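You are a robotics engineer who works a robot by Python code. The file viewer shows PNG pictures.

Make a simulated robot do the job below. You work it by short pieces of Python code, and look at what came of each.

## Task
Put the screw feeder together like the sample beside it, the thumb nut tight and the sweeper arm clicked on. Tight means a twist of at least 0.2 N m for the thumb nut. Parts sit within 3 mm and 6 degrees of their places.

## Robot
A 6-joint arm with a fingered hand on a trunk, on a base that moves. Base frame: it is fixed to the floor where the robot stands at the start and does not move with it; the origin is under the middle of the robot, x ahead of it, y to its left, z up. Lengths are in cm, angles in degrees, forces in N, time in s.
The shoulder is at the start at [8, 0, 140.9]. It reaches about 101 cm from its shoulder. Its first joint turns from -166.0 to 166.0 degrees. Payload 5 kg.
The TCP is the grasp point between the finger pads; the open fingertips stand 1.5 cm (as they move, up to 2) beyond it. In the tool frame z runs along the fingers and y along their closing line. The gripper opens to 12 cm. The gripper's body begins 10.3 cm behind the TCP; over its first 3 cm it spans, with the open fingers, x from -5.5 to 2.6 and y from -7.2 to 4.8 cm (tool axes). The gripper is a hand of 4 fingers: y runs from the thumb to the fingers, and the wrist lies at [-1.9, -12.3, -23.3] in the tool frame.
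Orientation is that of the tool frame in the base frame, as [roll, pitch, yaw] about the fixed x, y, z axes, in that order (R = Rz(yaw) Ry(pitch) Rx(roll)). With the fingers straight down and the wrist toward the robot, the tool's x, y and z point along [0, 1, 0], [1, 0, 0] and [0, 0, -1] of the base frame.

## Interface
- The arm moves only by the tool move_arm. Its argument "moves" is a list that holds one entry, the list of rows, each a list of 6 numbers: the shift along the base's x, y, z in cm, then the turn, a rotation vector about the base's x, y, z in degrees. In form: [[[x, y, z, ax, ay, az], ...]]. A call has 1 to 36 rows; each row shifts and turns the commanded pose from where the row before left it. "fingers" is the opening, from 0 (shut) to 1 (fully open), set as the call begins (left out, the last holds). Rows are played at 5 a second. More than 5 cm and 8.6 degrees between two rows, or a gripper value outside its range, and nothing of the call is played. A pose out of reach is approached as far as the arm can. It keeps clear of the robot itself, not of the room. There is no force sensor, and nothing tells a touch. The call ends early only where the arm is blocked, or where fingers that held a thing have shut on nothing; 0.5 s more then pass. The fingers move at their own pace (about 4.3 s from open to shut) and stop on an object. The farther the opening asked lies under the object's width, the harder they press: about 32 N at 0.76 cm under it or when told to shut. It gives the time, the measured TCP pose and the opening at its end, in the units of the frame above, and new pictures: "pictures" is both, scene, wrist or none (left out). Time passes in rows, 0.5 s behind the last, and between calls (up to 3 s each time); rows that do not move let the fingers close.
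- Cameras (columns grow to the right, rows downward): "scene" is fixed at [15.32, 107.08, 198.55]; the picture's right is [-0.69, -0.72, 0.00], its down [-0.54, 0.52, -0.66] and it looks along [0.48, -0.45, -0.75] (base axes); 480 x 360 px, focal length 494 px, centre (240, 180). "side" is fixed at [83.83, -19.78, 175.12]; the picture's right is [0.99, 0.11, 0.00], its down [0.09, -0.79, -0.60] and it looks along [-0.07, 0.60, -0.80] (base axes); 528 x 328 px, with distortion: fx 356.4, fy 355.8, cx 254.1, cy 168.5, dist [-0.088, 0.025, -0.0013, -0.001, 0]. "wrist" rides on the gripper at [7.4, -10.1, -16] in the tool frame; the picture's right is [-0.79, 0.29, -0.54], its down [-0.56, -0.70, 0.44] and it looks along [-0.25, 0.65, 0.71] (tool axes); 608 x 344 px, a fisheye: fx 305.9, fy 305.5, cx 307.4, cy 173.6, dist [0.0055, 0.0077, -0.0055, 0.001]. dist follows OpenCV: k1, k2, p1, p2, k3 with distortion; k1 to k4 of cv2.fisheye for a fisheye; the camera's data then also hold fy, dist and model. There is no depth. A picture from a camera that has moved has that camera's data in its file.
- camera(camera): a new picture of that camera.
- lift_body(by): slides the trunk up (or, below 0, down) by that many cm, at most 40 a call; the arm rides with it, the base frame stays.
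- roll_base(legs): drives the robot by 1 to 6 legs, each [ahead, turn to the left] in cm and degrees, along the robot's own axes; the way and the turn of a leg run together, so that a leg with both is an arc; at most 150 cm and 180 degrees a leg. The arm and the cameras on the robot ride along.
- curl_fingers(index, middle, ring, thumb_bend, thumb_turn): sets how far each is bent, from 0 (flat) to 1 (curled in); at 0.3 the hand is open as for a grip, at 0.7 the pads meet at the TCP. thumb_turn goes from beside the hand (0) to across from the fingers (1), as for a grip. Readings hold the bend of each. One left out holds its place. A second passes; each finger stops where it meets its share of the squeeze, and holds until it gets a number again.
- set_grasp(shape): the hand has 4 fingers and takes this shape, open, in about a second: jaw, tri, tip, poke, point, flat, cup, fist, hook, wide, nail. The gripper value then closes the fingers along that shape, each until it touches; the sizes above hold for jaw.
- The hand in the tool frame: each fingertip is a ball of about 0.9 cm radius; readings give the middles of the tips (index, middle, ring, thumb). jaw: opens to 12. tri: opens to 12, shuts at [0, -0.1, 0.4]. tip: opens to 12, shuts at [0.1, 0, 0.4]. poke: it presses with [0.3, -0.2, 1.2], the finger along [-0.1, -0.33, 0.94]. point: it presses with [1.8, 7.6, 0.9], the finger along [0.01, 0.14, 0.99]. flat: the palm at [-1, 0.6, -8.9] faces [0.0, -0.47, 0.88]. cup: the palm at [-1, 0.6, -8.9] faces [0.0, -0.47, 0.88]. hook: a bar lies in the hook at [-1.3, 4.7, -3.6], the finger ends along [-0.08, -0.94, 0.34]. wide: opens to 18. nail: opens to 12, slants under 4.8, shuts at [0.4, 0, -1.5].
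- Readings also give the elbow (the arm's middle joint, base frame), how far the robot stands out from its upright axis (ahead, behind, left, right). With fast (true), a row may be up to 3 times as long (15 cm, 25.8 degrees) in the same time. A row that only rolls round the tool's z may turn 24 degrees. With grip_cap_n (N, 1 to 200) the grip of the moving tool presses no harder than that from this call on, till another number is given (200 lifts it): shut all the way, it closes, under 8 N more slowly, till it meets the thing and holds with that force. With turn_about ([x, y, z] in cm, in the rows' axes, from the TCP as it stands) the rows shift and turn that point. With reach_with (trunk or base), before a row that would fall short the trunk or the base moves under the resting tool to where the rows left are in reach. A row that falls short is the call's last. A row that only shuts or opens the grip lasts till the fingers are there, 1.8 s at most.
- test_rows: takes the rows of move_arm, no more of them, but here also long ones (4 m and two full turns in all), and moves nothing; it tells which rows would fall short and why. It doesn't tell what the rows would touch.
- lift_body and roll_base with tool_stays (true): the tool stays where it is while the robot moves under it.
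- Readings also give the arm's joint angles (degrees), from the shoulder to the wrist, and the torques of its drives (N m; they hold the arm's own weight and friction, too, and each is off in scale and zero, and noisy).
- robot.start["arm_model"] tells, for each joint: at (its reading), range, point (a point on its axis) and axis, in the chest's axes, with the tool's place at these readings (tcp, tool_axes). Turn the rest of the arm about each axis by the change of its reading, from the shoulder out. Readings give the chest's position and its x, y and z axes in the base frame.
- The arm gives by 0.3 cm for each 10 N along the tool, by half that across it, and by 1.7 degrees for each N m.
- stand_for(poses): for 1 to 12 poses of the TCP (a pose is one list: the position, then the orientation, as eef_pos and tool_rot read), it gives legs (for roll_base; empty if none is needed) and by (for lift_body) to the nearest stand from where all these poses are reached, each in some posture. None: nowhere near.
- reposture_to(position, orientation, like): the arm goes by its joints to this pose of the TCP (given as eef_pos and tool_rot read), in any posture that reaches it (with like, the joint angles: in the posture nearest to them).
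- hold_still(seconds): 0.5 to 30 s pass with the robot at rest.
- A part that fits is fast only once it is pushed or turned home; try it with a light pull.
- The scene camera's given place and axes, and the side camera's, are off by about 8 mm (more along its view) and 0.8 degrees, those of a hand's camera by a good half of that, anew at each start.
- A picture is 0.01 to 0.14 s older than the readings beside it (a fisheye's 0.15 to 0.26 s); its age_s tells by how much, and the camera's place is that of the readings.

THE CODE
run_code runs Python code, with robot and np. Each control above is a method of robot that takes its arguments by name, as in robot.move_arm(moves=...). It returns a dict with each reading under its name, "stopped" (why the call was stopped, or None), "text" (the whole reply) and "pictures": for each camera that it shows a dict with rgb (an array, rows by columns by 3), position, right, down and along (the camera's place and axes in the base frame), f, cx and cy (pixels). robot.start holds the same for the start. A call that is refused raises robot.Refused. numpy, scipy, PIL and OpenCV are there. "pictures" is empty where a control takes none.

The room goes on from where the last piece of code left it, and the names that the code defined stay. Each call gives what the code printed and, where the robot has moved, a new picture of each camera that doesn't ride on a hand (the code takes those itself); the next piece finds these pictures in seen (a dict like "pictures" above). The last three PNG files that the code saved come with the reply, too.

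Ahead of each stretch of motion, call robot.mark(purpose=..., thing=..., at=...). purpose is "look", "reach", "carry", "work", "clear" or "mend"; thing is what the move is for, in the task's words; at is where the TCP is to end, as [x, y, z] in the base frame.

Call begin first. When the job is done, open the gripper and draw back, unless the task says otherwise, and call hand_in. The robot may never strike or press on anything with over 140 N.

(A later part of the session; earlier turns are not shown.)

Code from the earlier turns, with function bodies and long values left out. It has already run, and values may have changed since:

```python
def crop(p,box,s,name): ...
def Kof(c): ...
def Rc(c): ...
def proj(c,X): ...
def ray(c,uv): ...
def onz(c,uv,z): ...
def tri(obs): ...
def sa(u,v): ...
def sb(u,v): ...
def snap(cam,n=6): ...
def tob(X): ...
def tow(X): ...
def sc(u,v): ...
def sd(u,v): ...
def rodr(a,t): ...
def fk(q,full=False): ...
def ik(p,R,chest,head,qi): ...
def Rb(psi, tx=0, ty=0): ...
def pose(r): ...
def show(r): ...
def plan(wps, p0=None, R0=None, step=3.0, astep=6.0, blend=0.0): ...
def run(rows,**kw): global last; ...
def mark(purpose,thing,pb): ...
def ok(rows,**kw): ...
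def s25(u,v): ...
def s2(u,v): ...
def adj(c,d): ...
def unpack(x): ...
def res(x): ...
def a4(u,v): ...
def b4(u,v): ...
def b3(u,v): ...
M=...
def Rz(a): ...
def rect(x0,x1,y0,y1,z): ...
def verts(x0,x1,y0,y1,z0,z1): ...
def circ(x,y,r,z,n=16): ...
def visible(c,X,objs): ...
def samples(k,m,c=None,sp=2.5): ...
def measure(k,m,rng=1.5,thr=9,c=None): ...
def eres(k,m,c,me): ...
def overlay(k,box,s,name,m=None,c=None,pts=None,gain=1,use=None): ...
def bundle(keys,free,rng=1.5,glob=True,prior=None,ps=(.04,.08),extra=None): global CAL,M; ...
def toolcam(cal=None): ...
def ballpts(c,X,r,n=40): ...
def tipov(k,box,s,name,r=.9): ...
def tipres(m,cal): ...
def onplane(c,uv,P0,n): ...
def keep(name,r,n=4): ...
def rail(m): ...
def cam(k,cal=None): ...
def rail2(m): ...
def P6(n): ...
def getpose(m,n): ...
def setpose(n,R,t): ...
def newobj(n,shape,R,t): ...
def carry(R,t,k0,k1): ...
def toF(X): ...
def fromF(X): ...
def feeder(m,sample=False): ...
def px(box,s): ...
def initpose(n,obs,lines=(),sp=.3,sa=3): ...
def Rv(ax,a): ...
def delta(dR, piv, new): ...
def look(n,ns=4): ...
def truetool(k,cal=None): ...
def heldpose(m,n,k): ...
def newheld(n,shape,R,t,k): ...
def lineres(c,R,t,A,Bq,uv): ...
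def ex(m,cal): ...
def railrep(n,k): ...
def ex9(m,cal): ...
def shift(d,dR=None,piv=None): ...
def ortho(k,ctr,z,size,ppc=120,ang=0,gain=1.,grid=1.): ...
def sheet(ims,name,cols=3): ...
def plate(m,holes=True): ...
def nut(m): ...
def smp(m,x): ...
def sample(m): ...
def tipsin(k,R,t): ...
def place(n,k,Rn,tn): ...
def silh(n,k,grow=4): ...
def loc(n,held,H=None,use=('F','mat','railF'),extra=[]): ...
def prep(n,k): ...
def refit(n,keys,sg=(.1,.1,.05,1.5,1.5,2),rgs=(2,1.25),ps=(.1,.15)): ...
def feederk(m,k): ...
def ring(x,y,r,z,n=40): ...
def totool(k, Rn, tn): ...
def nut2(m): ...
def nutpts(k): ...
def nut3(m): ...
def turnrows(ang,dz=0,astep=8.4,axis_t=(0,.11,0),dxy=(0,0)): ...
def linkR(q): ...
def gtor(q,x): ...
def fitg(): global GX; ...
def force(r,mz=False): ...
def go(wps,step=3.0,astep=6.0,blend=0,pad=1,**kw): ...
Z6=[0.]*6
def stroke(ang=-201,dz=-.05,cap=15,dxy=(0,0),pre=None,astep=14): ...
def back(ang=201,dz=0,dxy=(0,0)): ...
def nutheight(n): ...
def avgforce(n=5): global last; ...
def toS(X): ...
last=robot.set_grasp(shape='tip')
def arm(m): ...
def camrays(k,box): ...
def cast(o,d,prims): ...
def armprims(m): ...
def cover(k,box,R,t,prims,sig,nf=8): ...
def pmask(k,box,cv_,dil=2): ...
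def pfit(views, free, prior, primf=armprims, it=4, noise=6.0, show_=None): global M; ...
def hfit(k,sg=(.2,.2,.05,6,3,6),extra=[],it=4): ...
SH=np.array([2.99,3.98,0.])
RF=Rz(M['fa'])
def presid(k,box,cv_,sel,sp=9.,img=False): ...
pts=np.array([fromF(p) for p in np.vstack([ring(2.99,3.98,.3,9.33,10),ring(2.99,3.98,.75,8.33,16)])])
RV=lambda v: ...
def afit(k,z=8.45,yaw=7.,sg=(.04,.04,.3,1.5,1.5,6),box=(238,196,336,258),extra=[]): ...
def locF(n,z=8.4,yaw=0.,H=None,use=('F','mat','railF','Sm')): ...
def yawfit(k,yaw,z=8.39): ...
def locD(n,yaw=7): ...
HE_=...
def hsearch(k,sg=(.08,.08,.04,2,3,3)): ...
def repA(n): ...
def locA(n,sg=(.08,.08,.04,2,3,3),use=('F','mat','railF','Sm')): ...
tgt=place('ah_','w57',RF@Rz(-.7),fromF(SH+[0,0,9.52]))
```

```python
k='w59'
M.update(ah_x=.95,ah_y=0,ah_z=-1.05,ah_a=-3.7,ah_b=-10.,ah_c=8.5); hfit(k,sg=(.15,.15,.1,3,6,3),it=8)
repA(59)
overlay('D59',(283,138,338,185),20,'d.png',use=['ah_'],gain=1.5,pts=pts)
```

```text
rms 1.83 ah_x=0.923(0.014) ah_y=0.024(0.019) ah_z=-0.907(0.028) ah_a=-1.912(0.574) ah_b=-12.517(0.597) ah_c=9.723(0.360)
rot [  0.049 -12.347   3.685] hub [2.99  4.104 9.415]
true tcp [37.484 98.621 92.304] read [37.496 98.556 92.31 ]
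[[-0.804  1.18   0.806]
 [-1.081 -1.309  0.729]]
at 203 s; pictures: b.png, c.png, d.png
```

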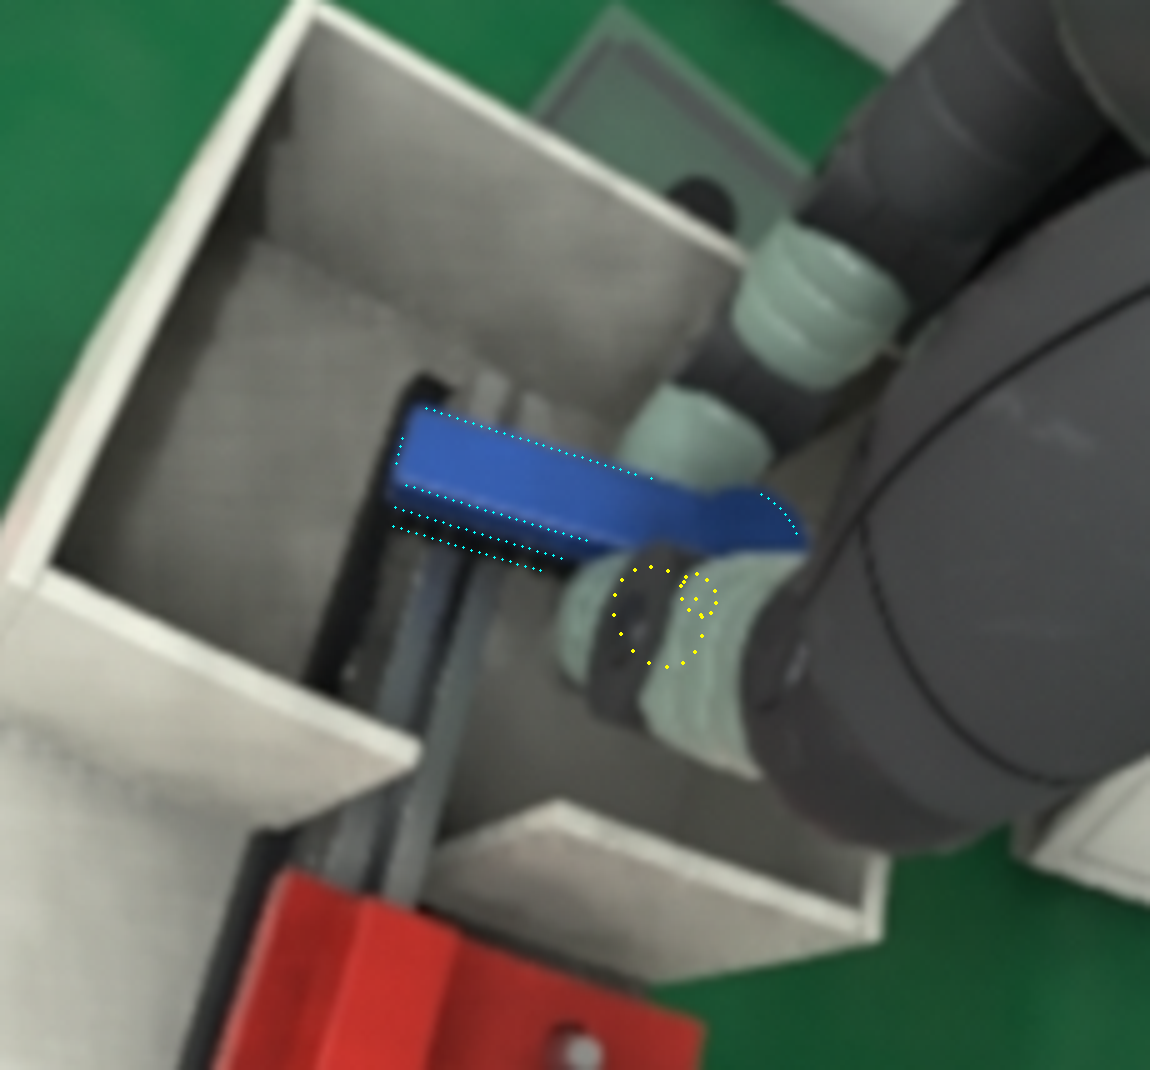

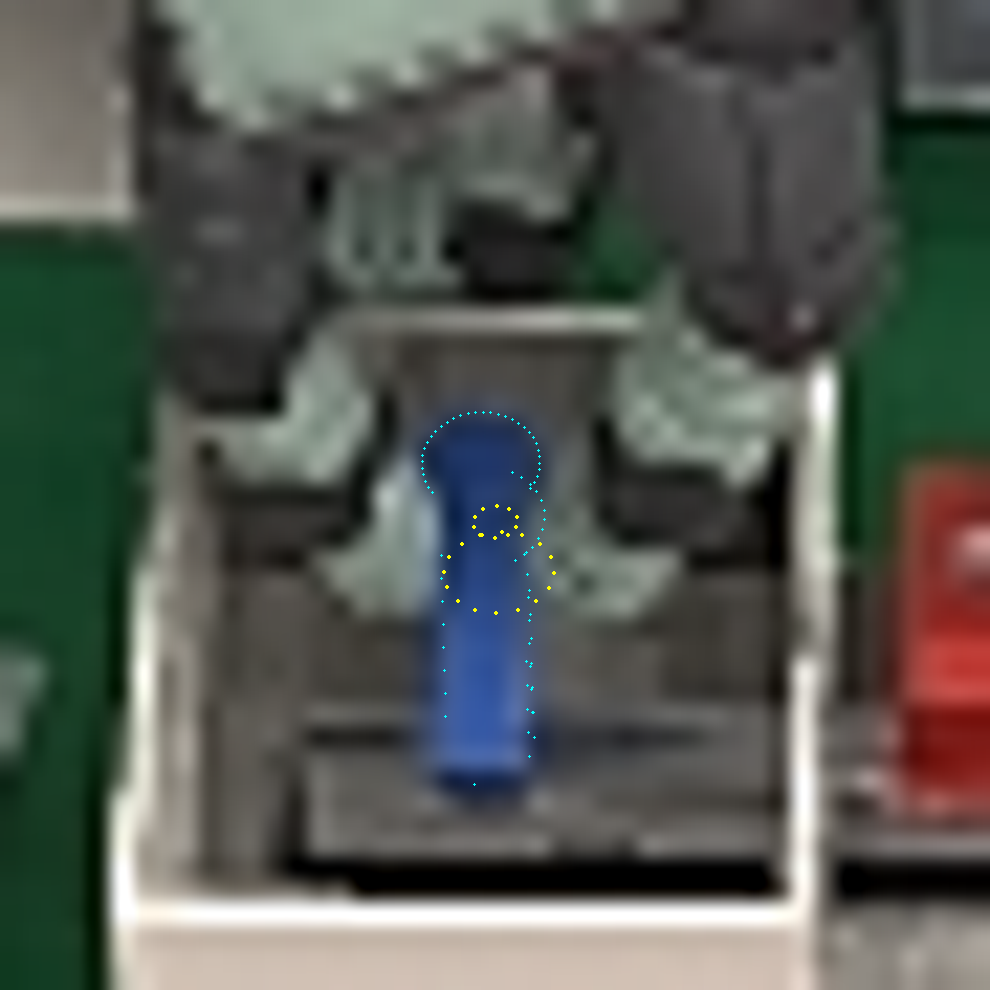

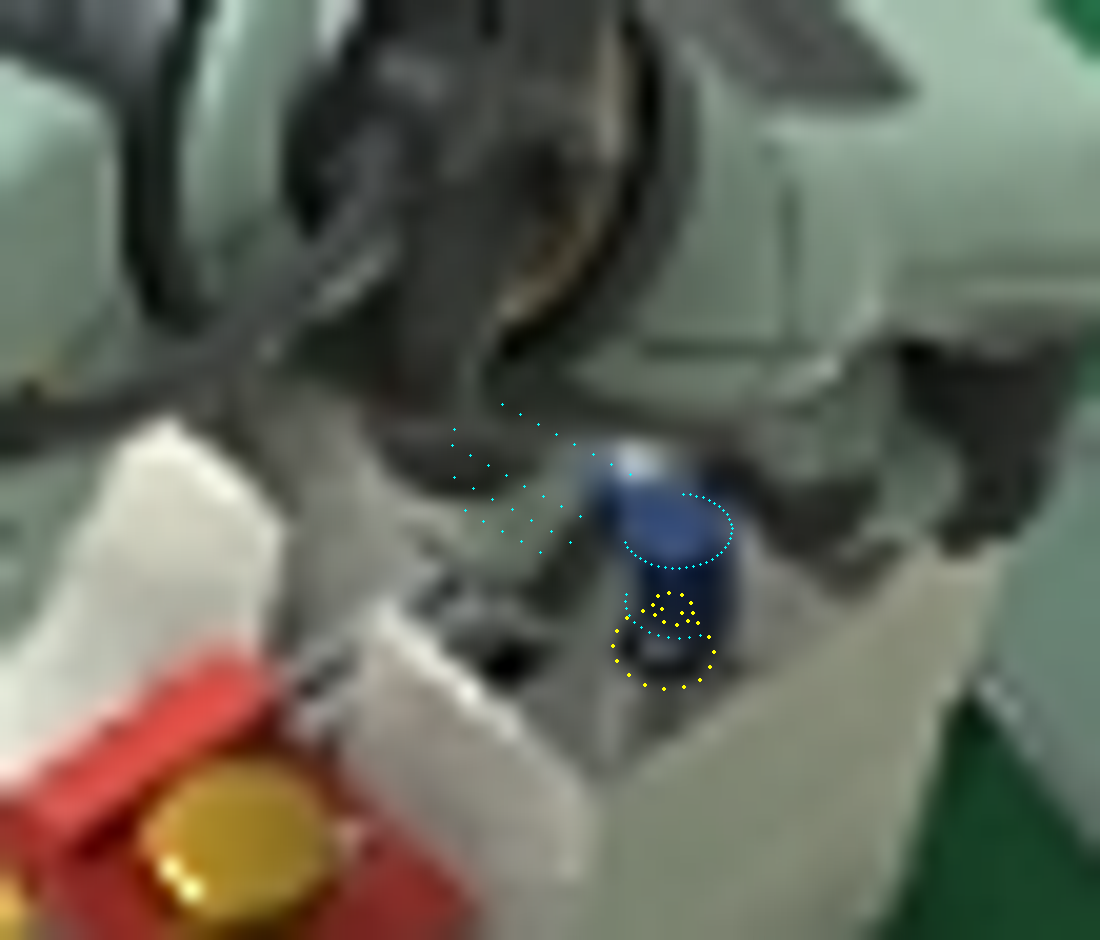

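```python
PVh=fromF(SH+[0,0,9.4])
a_=shift([0,0,.8]); b_=shift([-.02,-.06,2.0],RV([0,10.5,-2.]),PVh); mark('mend','sweeper arm',b_[0])
go([a_,b_],step=.6,astep=3.5,pad=2)
M['ah_b']=-10.5; M['ah_z']=-1.05; M['ah_c']=8.5
locA(60,sg=(.1,.1,.07,2,4,3))
overlay('D60',(283,132,338,179),20,'d.png',use=['ah_'],gain=1.5,pts=pts)
```

```text
every row is in reach
t 204.5 tcp_b [37.656 98.488 94.09 ] psi 82.04 z [-0.185  0.058 -0.981] w 0.93 stop None
   q [-54.4, 3.1, 0.0, 96.4, -1.3, -59.3, 19.2] tq [-2.33, 19.33, -1.03, 10.35, -0.01, 1.47, 0.05] chest [57.34, -0.16, 154.82]
   tips [[0.29, 1.1, 0.43], [-1.09, -0.27, -6.92], [-3.3, -0.46, -7.82], [0.06, -1.43, 0.33]] [0.68, 1.0, 1.0, 0.67, 1.0]
   force [ 0.36  0.98 -1.84  0.07  0.05]
he [  7.243  -9.936 -15.994] [  34.664  -48.13  -140.591]

w60 [ 0.014 -0.033  0.01   0.035  0.124 -0.126]  n 750 med 0.16

w60 [ 0.015 -0.036 -0.007  0.049  0.14  -0.139]  n 688 med 0.13

w60 [ 0.011 -0.033 -0.004  0.056  0.143 -0.141]  n 666 med 0.11
dy -1.0
rms 2.14 ah_x=0.994(0.019) ah_y=-0.013(0.016) ah_z=-0.973(0.021) ah_a=-3.119(0.655) ah_b=-11.607(0.608) ah_c=6.828(0.411)
rot [-1.166 -0.618 -0.474] hub [ 3.124  3.957 11.005]
true tcp [37.75  98.544 94.129] read [37.656 98.488 94.09 ]
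[[-1.     1.209  0.849]
 [-1.085 -1.331  0.766]]
at 205 s; pictures: scene, side, b.png, c.png, d.png
```

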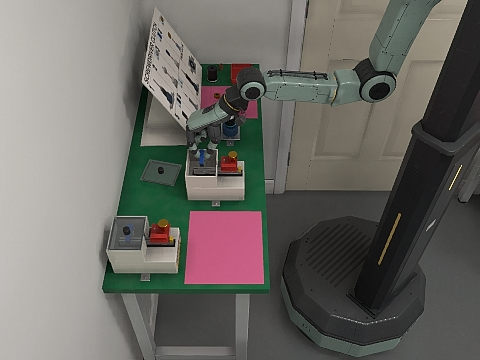

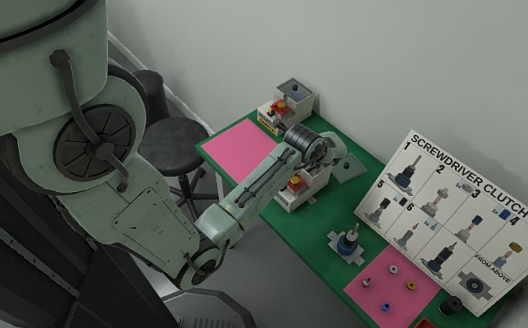

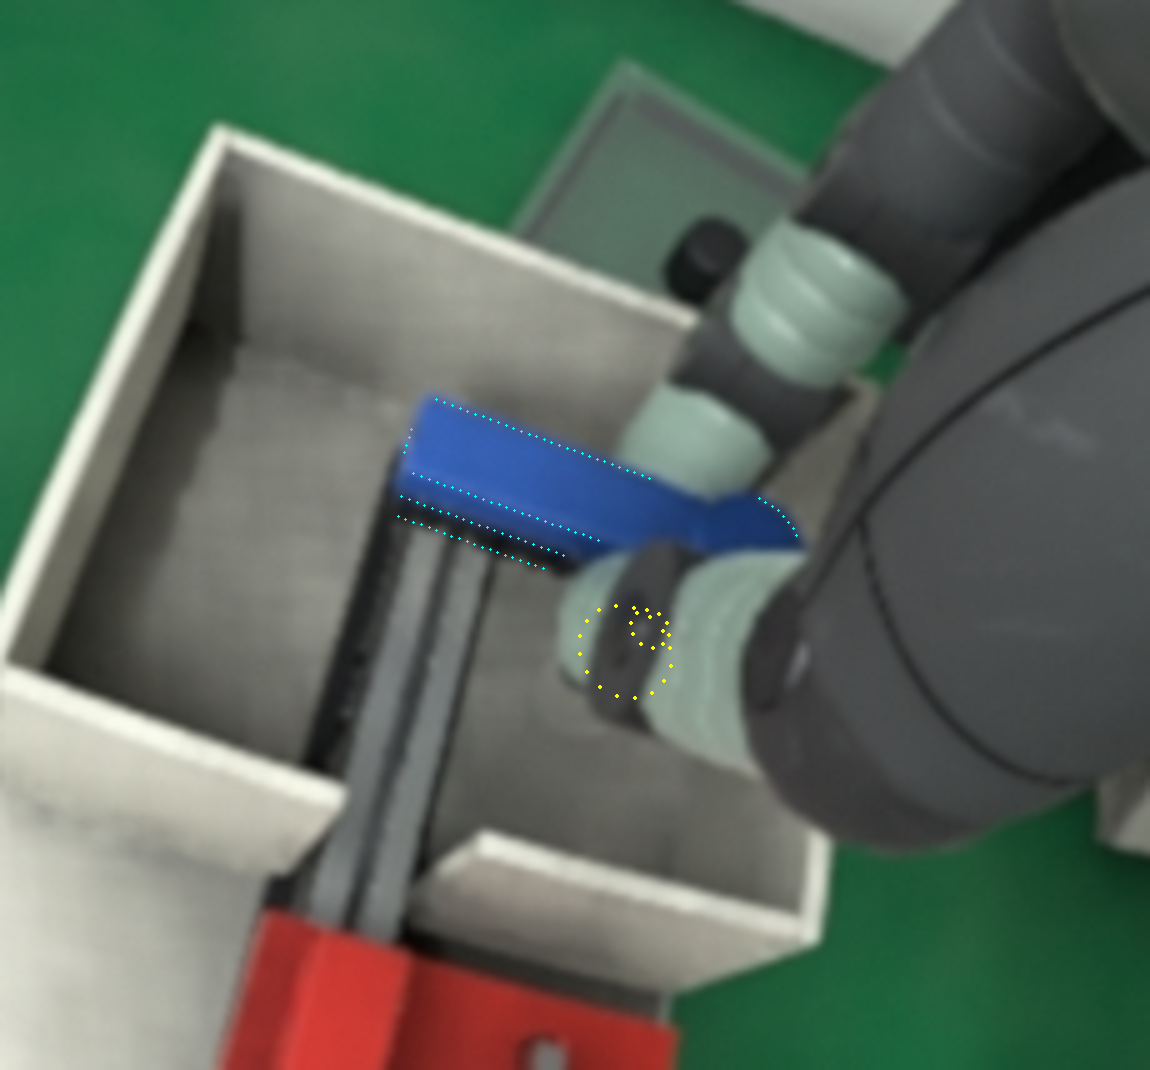

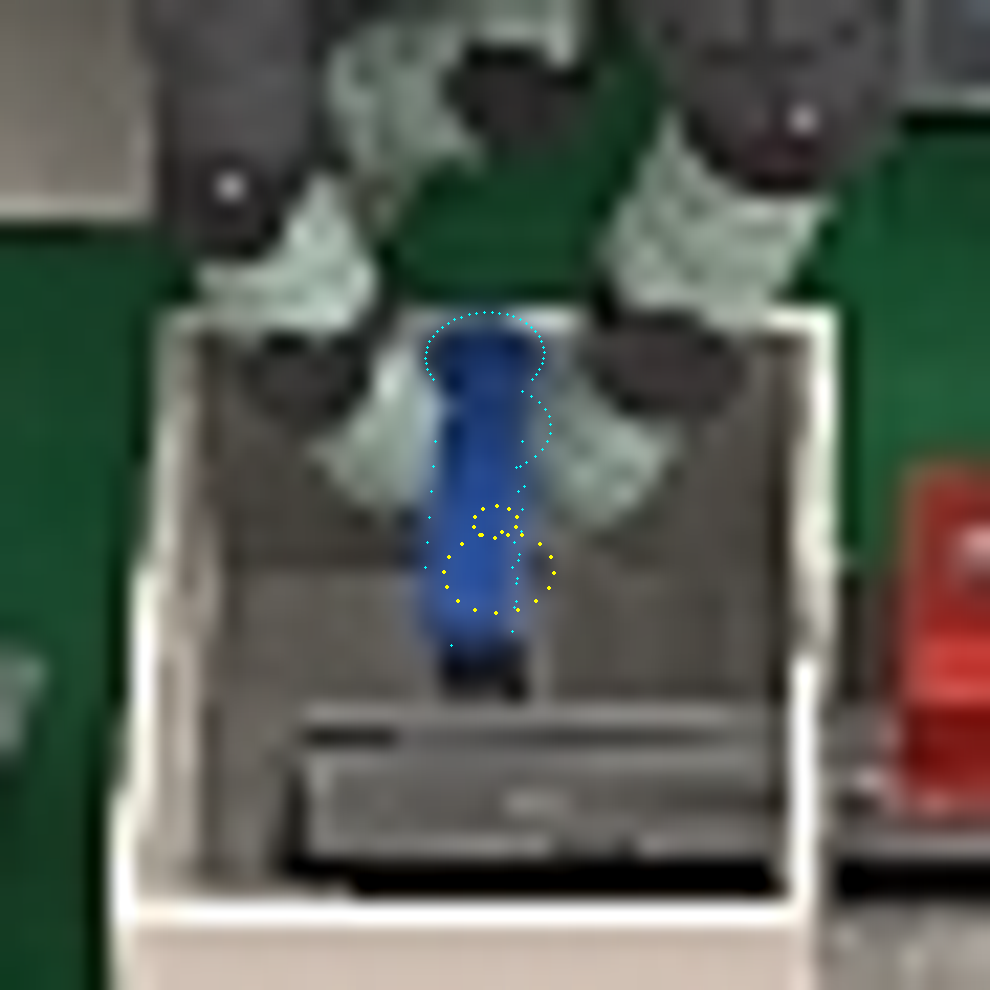

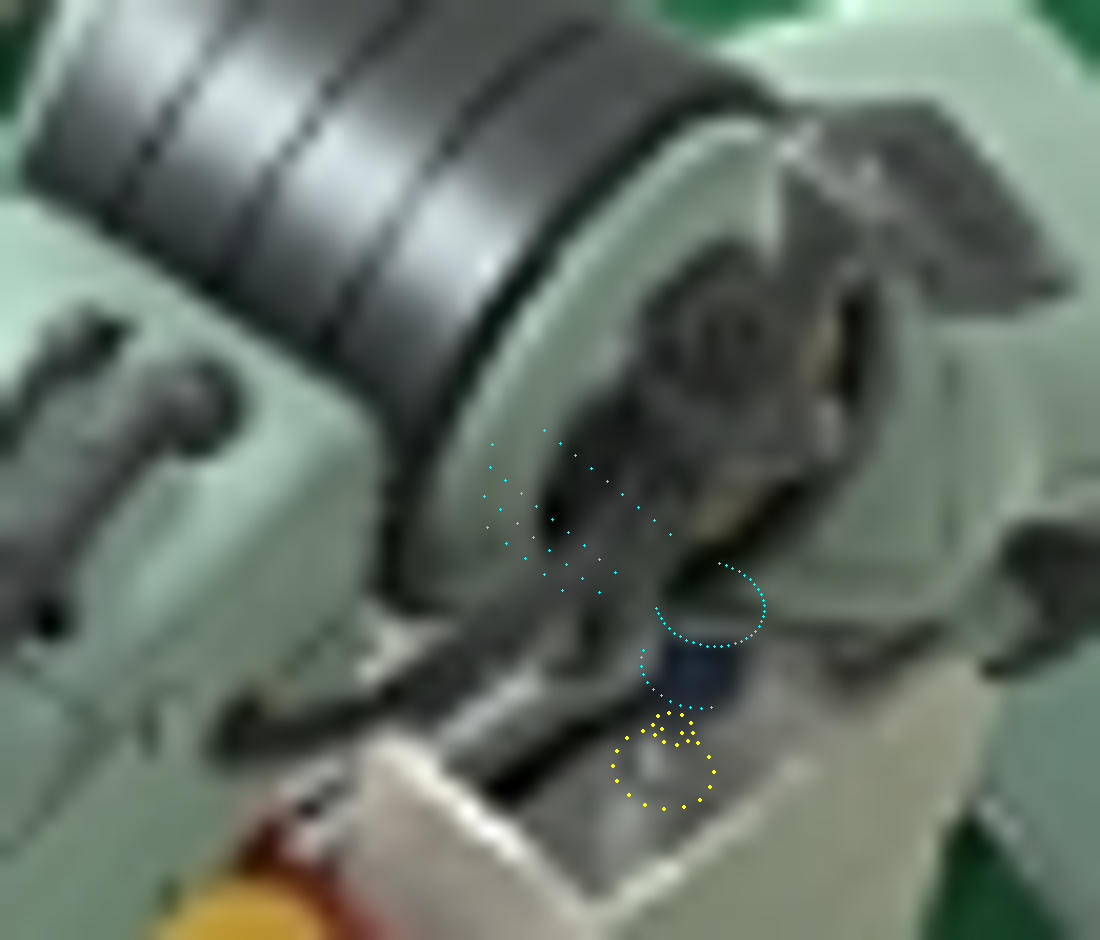

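```python
tgt=shift([-.12,.0,-1.48]); mark('mend','sweeper arm',tgt[0]-[0,0,1.1])
go([tgt],step=.6,astep=3.5,pad=2)
locA(61,sg=(.08,.08,.04,2,3,3))
```

```text
every row is in reach
t 206.0 tcp_b [37.682 98.389 92.57 ] psi 82.04 z [-0.185  0.058 -0.981] w 0.93 stop None
   q [-54.5, 3.0, 0.0, 94.0, -1.4, -56.8, 19.3] tq [-1.95, 18.86, -1.19, 10.7, 0.06, 1.44, 0.02] chest [57.34, -0.17, 154.82]
   tips [[0.29, 1.1, 0.43], [-1.09, -0.27, -6.92], [-3.3, -0.46, -7.82], [0.06, -1.43, 0.33]] [0.68, 1.0, 1.0, 0.67, 1.0]
   force [ 0.6   0.02 -0.64  0.09  0.05]
he [  7.392 -10.027 -15.917] [  34.826  -48.098 -140.506]

w61 [ 0.002 -0.078  0.062 -0.013  0.08  -0.09 ]  n 698 med 0.16

w61 [ 0.007 -0.081  0.052 -0.001  0.084 -0.103]  n 680 med 0.14

w61 [ 0.003 -0.071  0.056  0.025  0.083 -0.1  ]  n 654 med 0.13
dy 0.0
rms 1.54 ah_x=1.032(0.014) ah_y=0.035(0.020) ah_z=-0.974(0.025) ah_a=-2.446(0.572) ah_b=-12.050(0.533) ah_c=7.435(0.355)
rot [-0.614 -1.105 -0.002] hub [3.133 3.936 9.431]
true tcp [37.716 98.482 92.561] read [37.682 98.389 92.57 ]
[[-1.025  1.183  0.852]
 [-1.132 -1.356  0.796]]
at 206 s; pictures: scene, side, a.png, b.png, c.png
```

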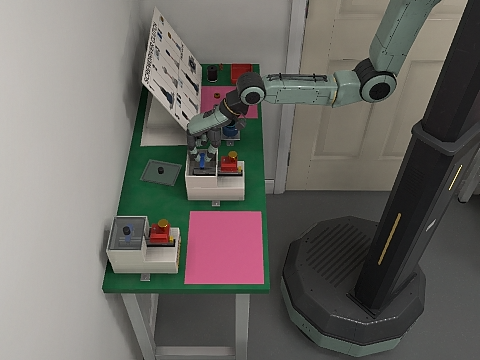

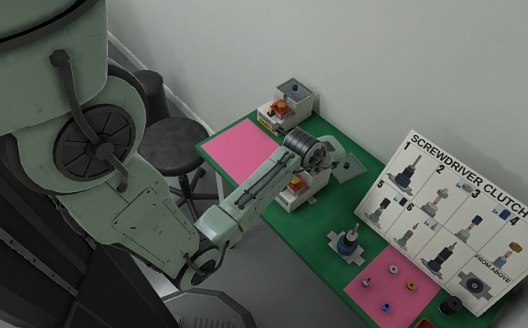

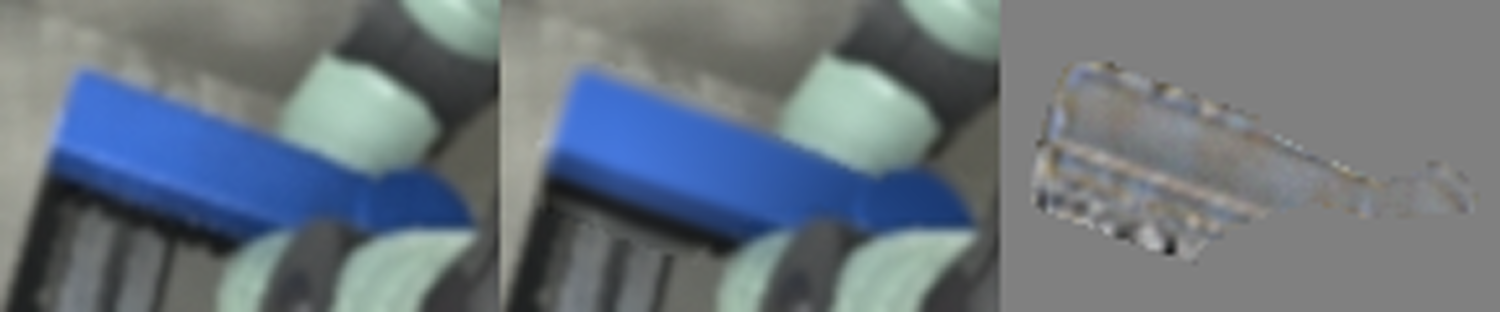

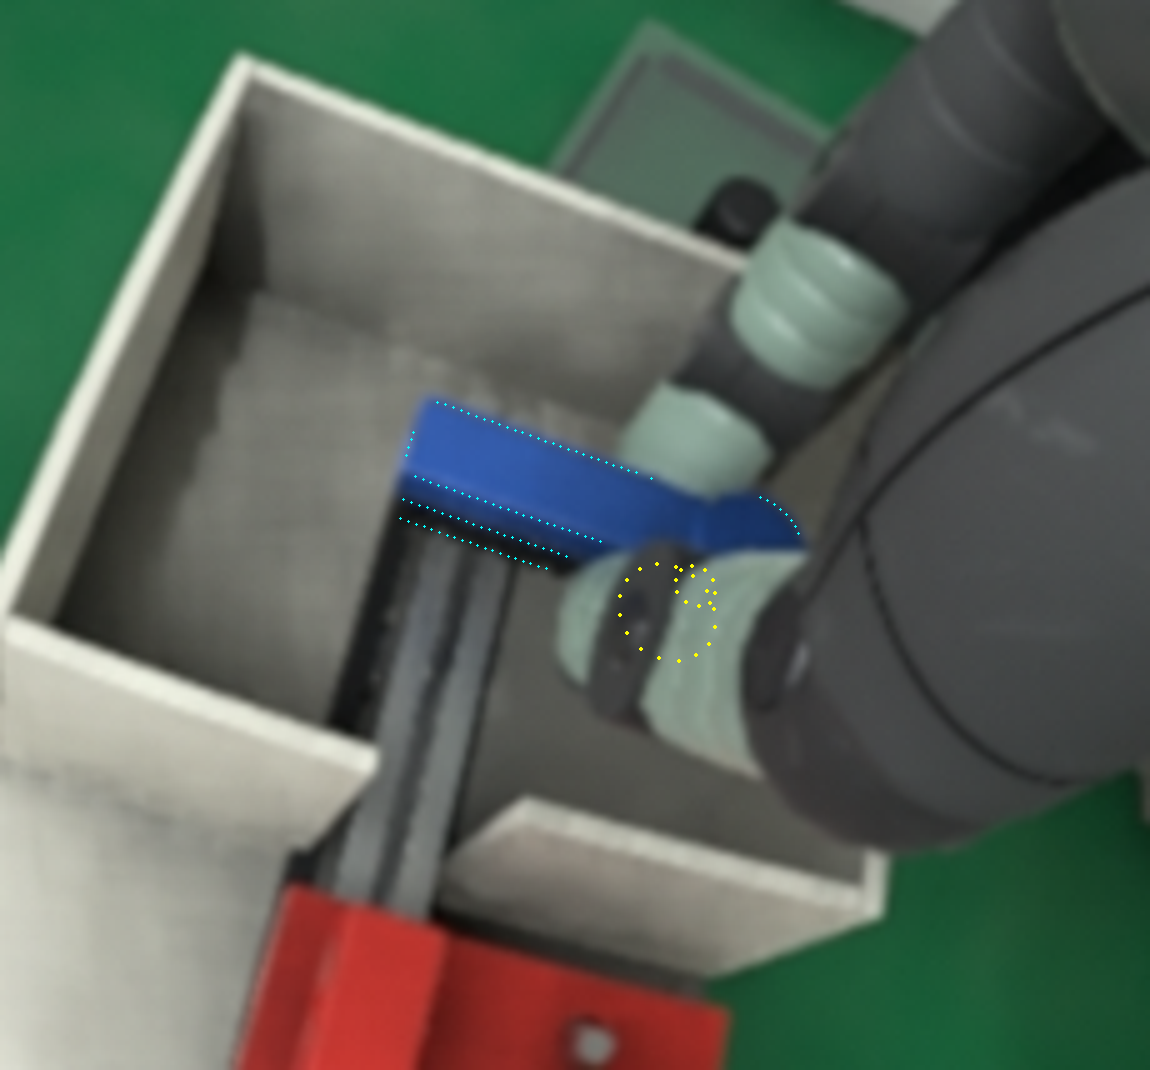

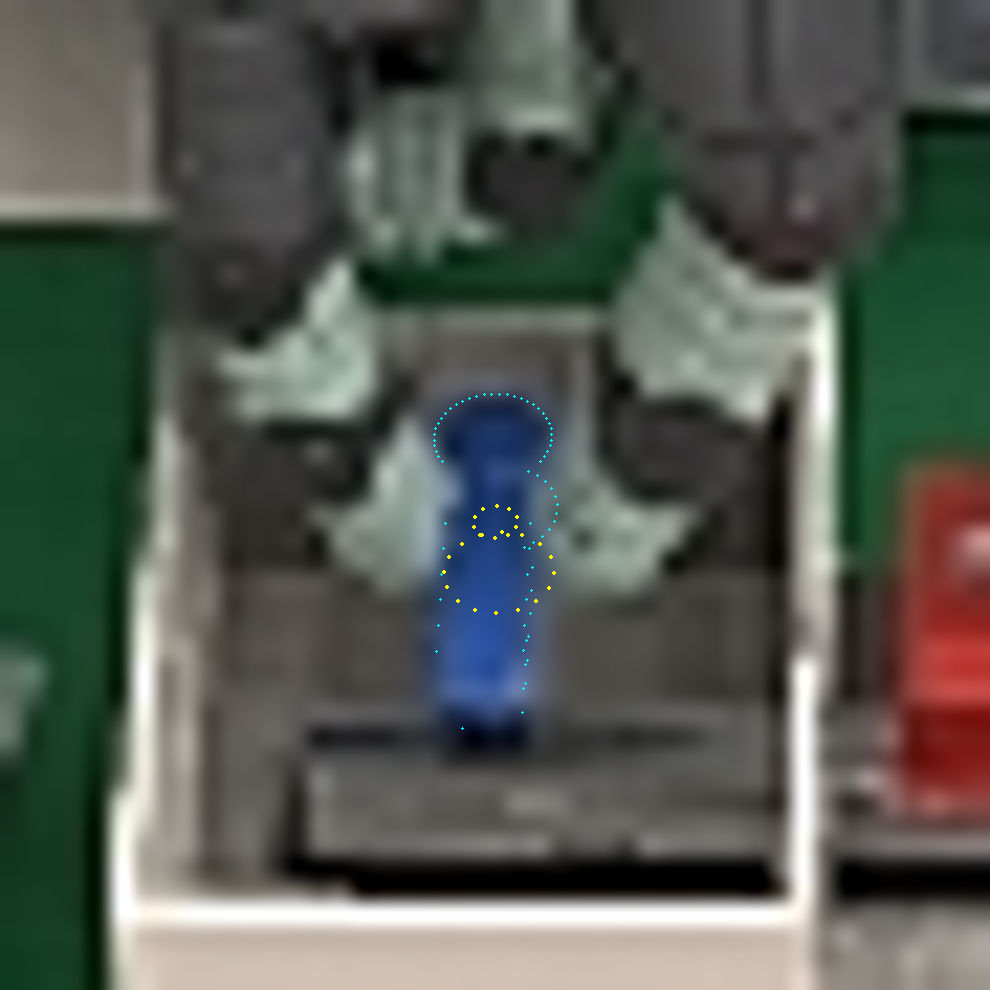

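```python
d_=lambda v:[float(x) for x in tow(np.array(v,float))]+[0.,0.,0.]
run([d_([-.08,.015,0]),d_([-.07,.015,0]),Z6,d_([0,0,-.08]),d_([0,0,-.09]),d_([0,0,-.08]),Z6,Z6]); print(force(last,True))
locA(62,sg=(.08,.08,.06,2,4,3))
```

```text
t 207.7 tcp_b [37.458 98.479 92.4  ] psi 82.04 z [-0.185  0.058 -0.981] w 0.92 stop None
   q [-54.7, 3.1, 0.0, 93.5, -1.6, -56.3, 19.7] tq [-2.23, 19.82, -1.57, 11.05, 0.15, 1.45, 0.04] chest [57.34, -0.16, 154.82]
   tips [[0.29, 1.1, 0.43], [-1.09, -0.27, -6.92], [-3.3, -0.46, -7.82], [0.06, -1.43, 0.33]] [0.68, 1.0, 1.0, 0.67, 1.0]
[ 0.38 -0.58  0.52  0.1   0.05]
he [  7.346  -9.951 -16.046] [  34.796  -48.142 -140.547]

w62 [-0.025  0.036  0.089 -0.007  0.104 -0.114]  n 636 med 0.14

w62 [-0.025  0.035  0.088 -0.006  0.103 -0.118]  n 663 med 0.14

w62 [-0.028  0.044  0.092  0.019  0.104 -0.116]  n 646 med 0.12
dy 0.0
rms 1.66 ah_x=1.013(0.013) ah_y=-0.009(0.019) ah_z=-0.924(0.027) ah_a=-2.923(0.540) ah_b=-12.790(0.465) ah_c=7.033(0.317)
rot [-1.162 -1.799 -0.314] hub [2.94  3.932 9.242]
true tcp [37.539 98.521 92.321] read [37.458 98.479 92.4  ]
[[-1.008  1.215  0.824]
 [-1.101 -1.325  0.745]]
at 208 s; pictures: scene, side, a.png, b.png, c.png
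```

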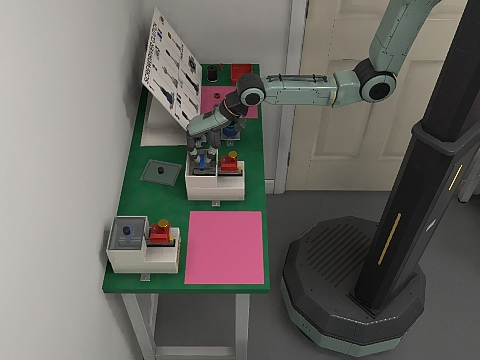

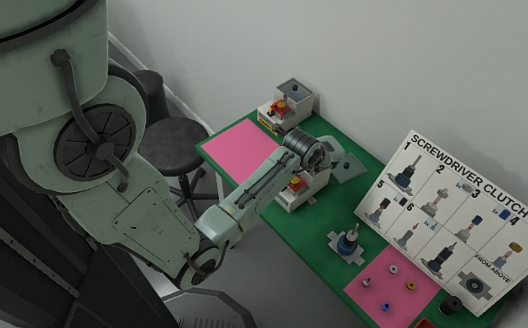

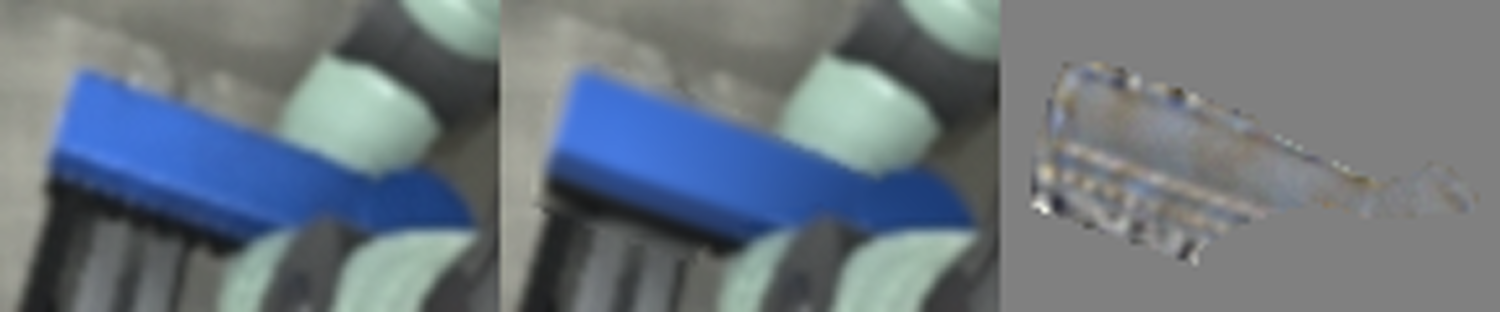

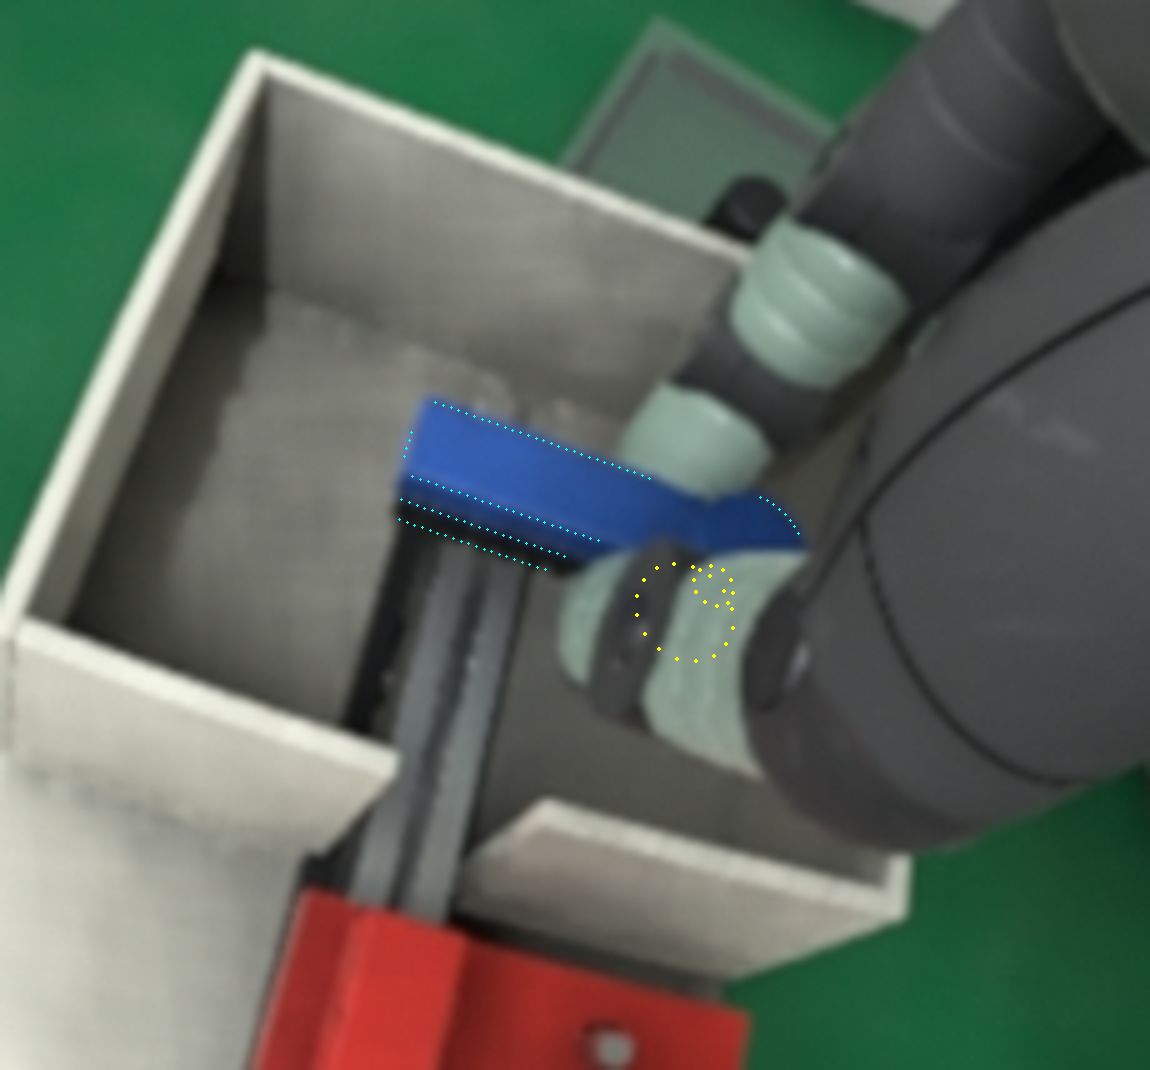

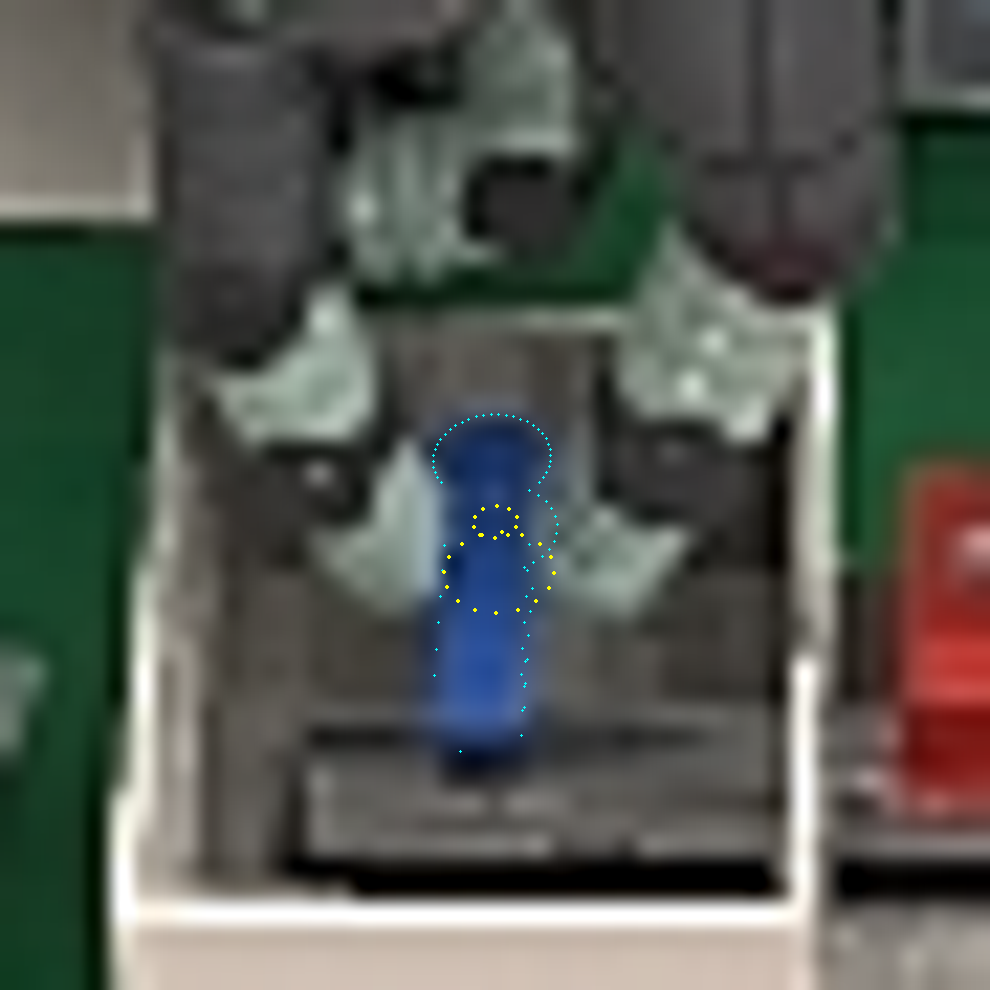

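```python
run([d_([0,0,-.1]),d_([0,0,-.15]),d_([0,0,-.15]),d_([0,0,-.1]),Z6,Z6]); print(force(last,True))
locA(63,sg=(.08,.08,.06,2,4,3))
```

```text
t 209.0 tcp_b [37.648 98.439 91.98 ] psi 82.04 z [-0.185  0.058 -0.981] w 0.92 stop None
   q [-54.7, 3.1, 0.0, 92.6, -1.6, -55.5, 19.7] tq [-2.43, 19.17, -1.09, 10.82, 0.14, 1.38, 0.01] chest [57.34, -0.17, 154.82]
   tips [[0.29, 1.1, 0.43], [-1.09, -0.27, -6.92], [-3.3, -0.46, -7.82], [0.06, -1.43, 0.33]] [0.68, 1.0, 1.0, 0.67, 1.0]
[ 0.29 -0.61 -0.03  0.13  0.05]
he [  7.427  -9.94  -15.744] [  34.744  -48.    -140.633]

w63 [-0.15  -0.076  0.089  0.009  0.11  -0.112]  n 608 med 0.16

w63 [-0.148 -0.072  0.087  0.028  0.109 -0.113]  n 653 med 0.14

w63 [-0.151 -0.064  0.089  0.051  0.11  -0.108]  n 645 med 0.13
dy -1.0
rms 2.23 ah_x=1.034(0.010) ah_y=-0.037(0.017) ah_z=-0.883(0.017) ah_a=-3.240(0.478) ah_b=-14.335(0.461) ah_c=5.911(0.302)
rot [-1.626 -3.291 -1.355] hub [2.964 3.928 8.8  ]
true tcp [37.539 98.551 91.844] read [37.648 98.439 91.98 ]
[[-1.034  1.223  0.829]
 [-1.084 -1.317  0.73 ]]
at 209 s; pictures: scene, side, a.png, b.png, c.png
```

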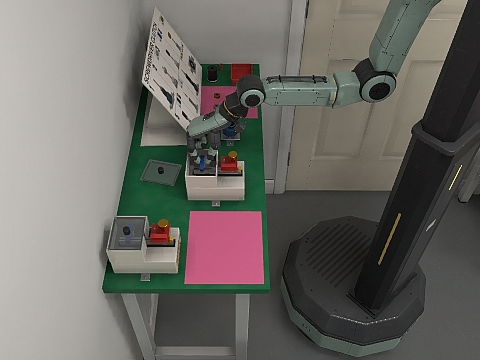

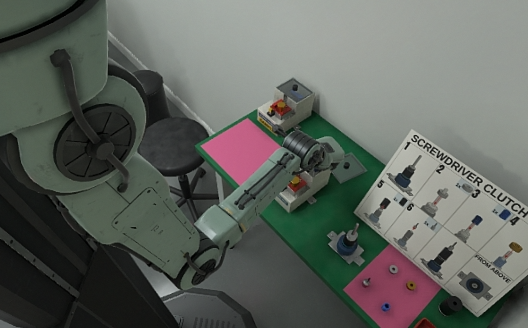

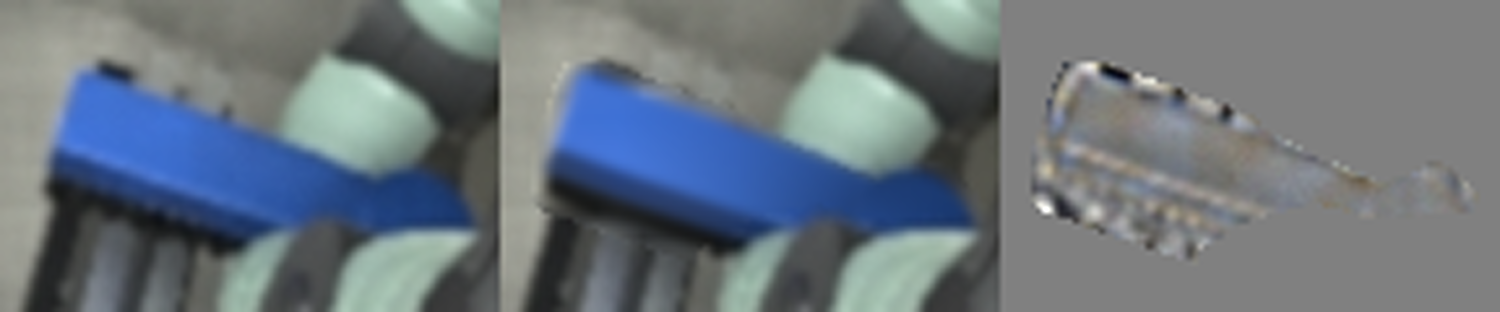

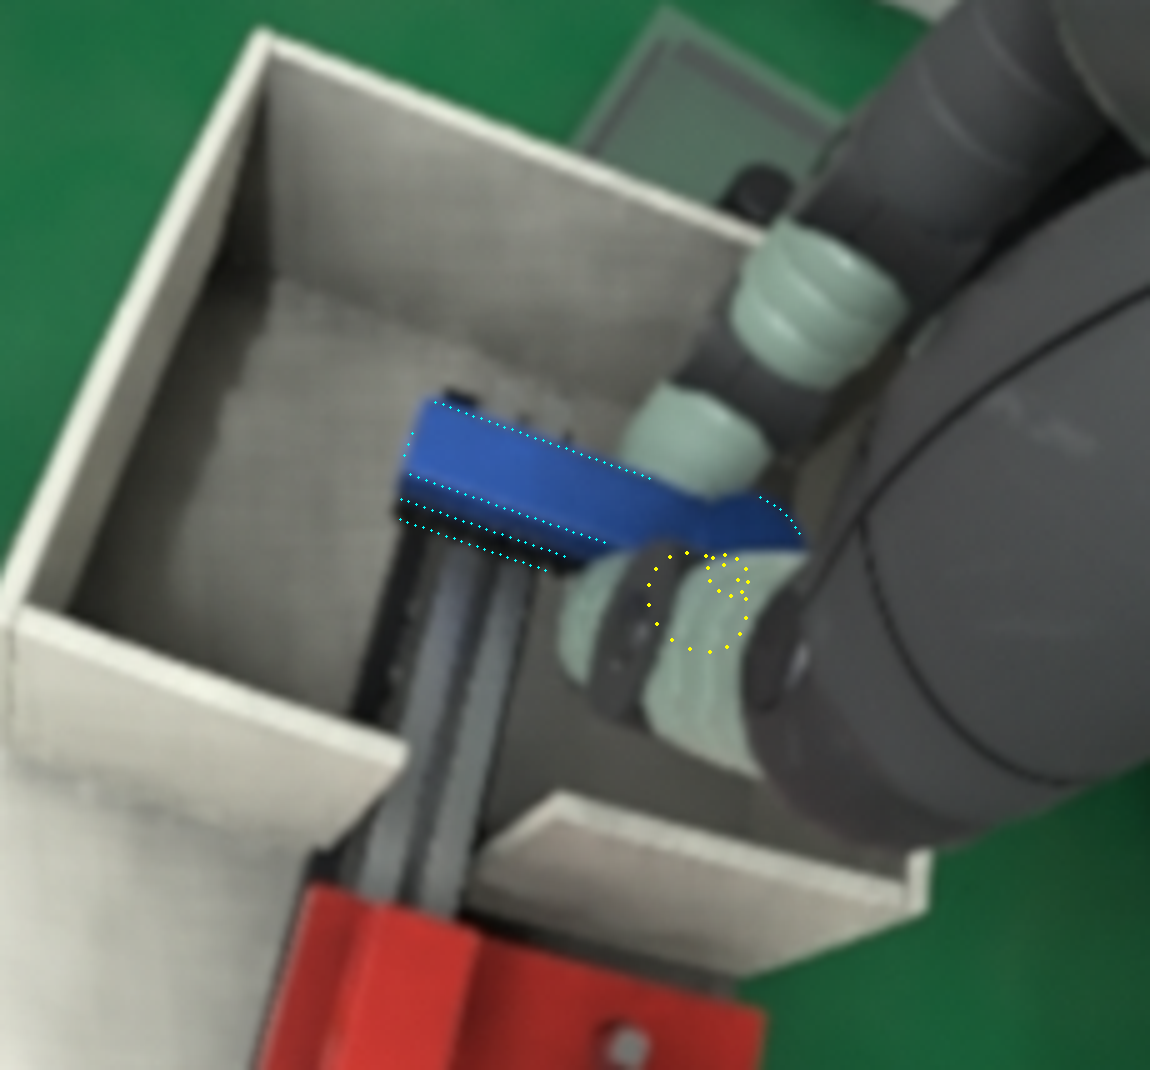

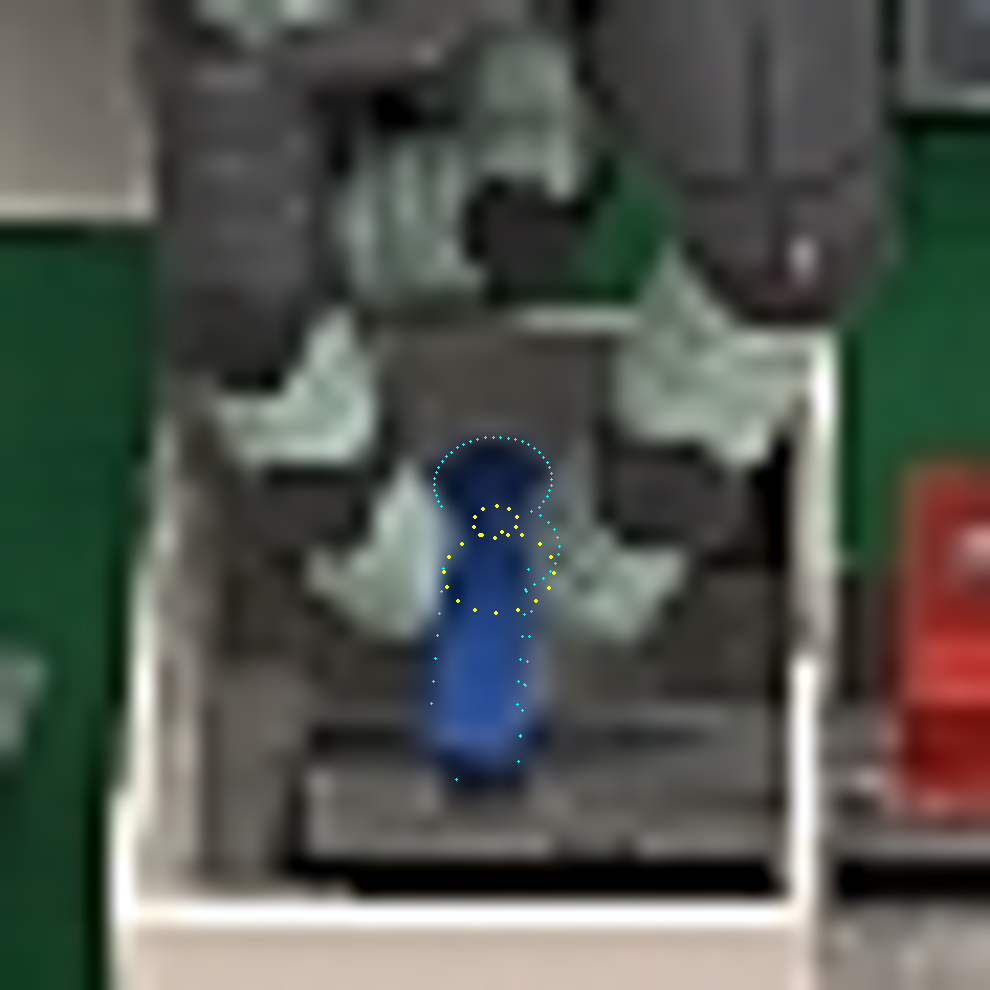

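```python
mark('work','sweeper arm',[37.54,98.55,91.5])
run([d_([0,0,-.12]),d_([0,0,-.18]),d_([0,0,-.2]),d_([0,-.01,-.2]),d_([0,-.02,-.2]),d_([0,-.02,-.15]),Z6,Z6]); print(force(last,True))
locF(64,z=8.42,yaw=0,H=HE_)
```

```text
t 210.7 tcp_b [37.641 98.432 91.38 ] psi 82.11 z [-0.186  0.06  -0.981] w 0.94 stop None
   q [-54.7, 3.1, 0.0, 91.5, -1.5, -54.2, 19.7] tq [-1.62, 14.72, -1.16, 6.2, -0.03, 0.73, -0.14] chest [57.17, -0.28, 154.9]
   tips [[0.18, 1.11, 0.52], [-1.09, -0.27, -6.92], [-3.3, -0.46, -7.82], [0.11, -1.21, 0.28]] [0.68, 1.0, 1.0, 0.67, 1.0]
[ -0.46   3.48 -11.53   0.15   0.06]
he [  7.431 -10.13  -15.852] [  34.899  -48.205 -140.519]

w64 [-0.132 -0.094  0.038  0.114  0.164  0.006]  n 672 med 0.17

w64 [-0.136 -0.087  0.035  0.152  0.175  0.004]  n 639 med 0.14
rms 1.72 af_x=3.005(0.014) af_y=3.964(0.021) af_z=8.387(0.034) af_a=-1.144(0.530) af_b=-1.559(0.620) af_c=-0.739(0.419)
rms 1.77 af_x=2.989(0.003) af_y=3.980(0.003) af_z=8.411(0.022) af_a=-0.026(0.098) af_b=-0.042(0.097) af_c=0.243(0.213)
true tcp [37.534 98.524 91.358] read [37.641 98.432 91.38 ]
[[-0.982  1.198  0.534]
 [-1.2   -1.122  0.666]]
at 211 s; pictures: scene, side, a.png, b.png, c.png
```

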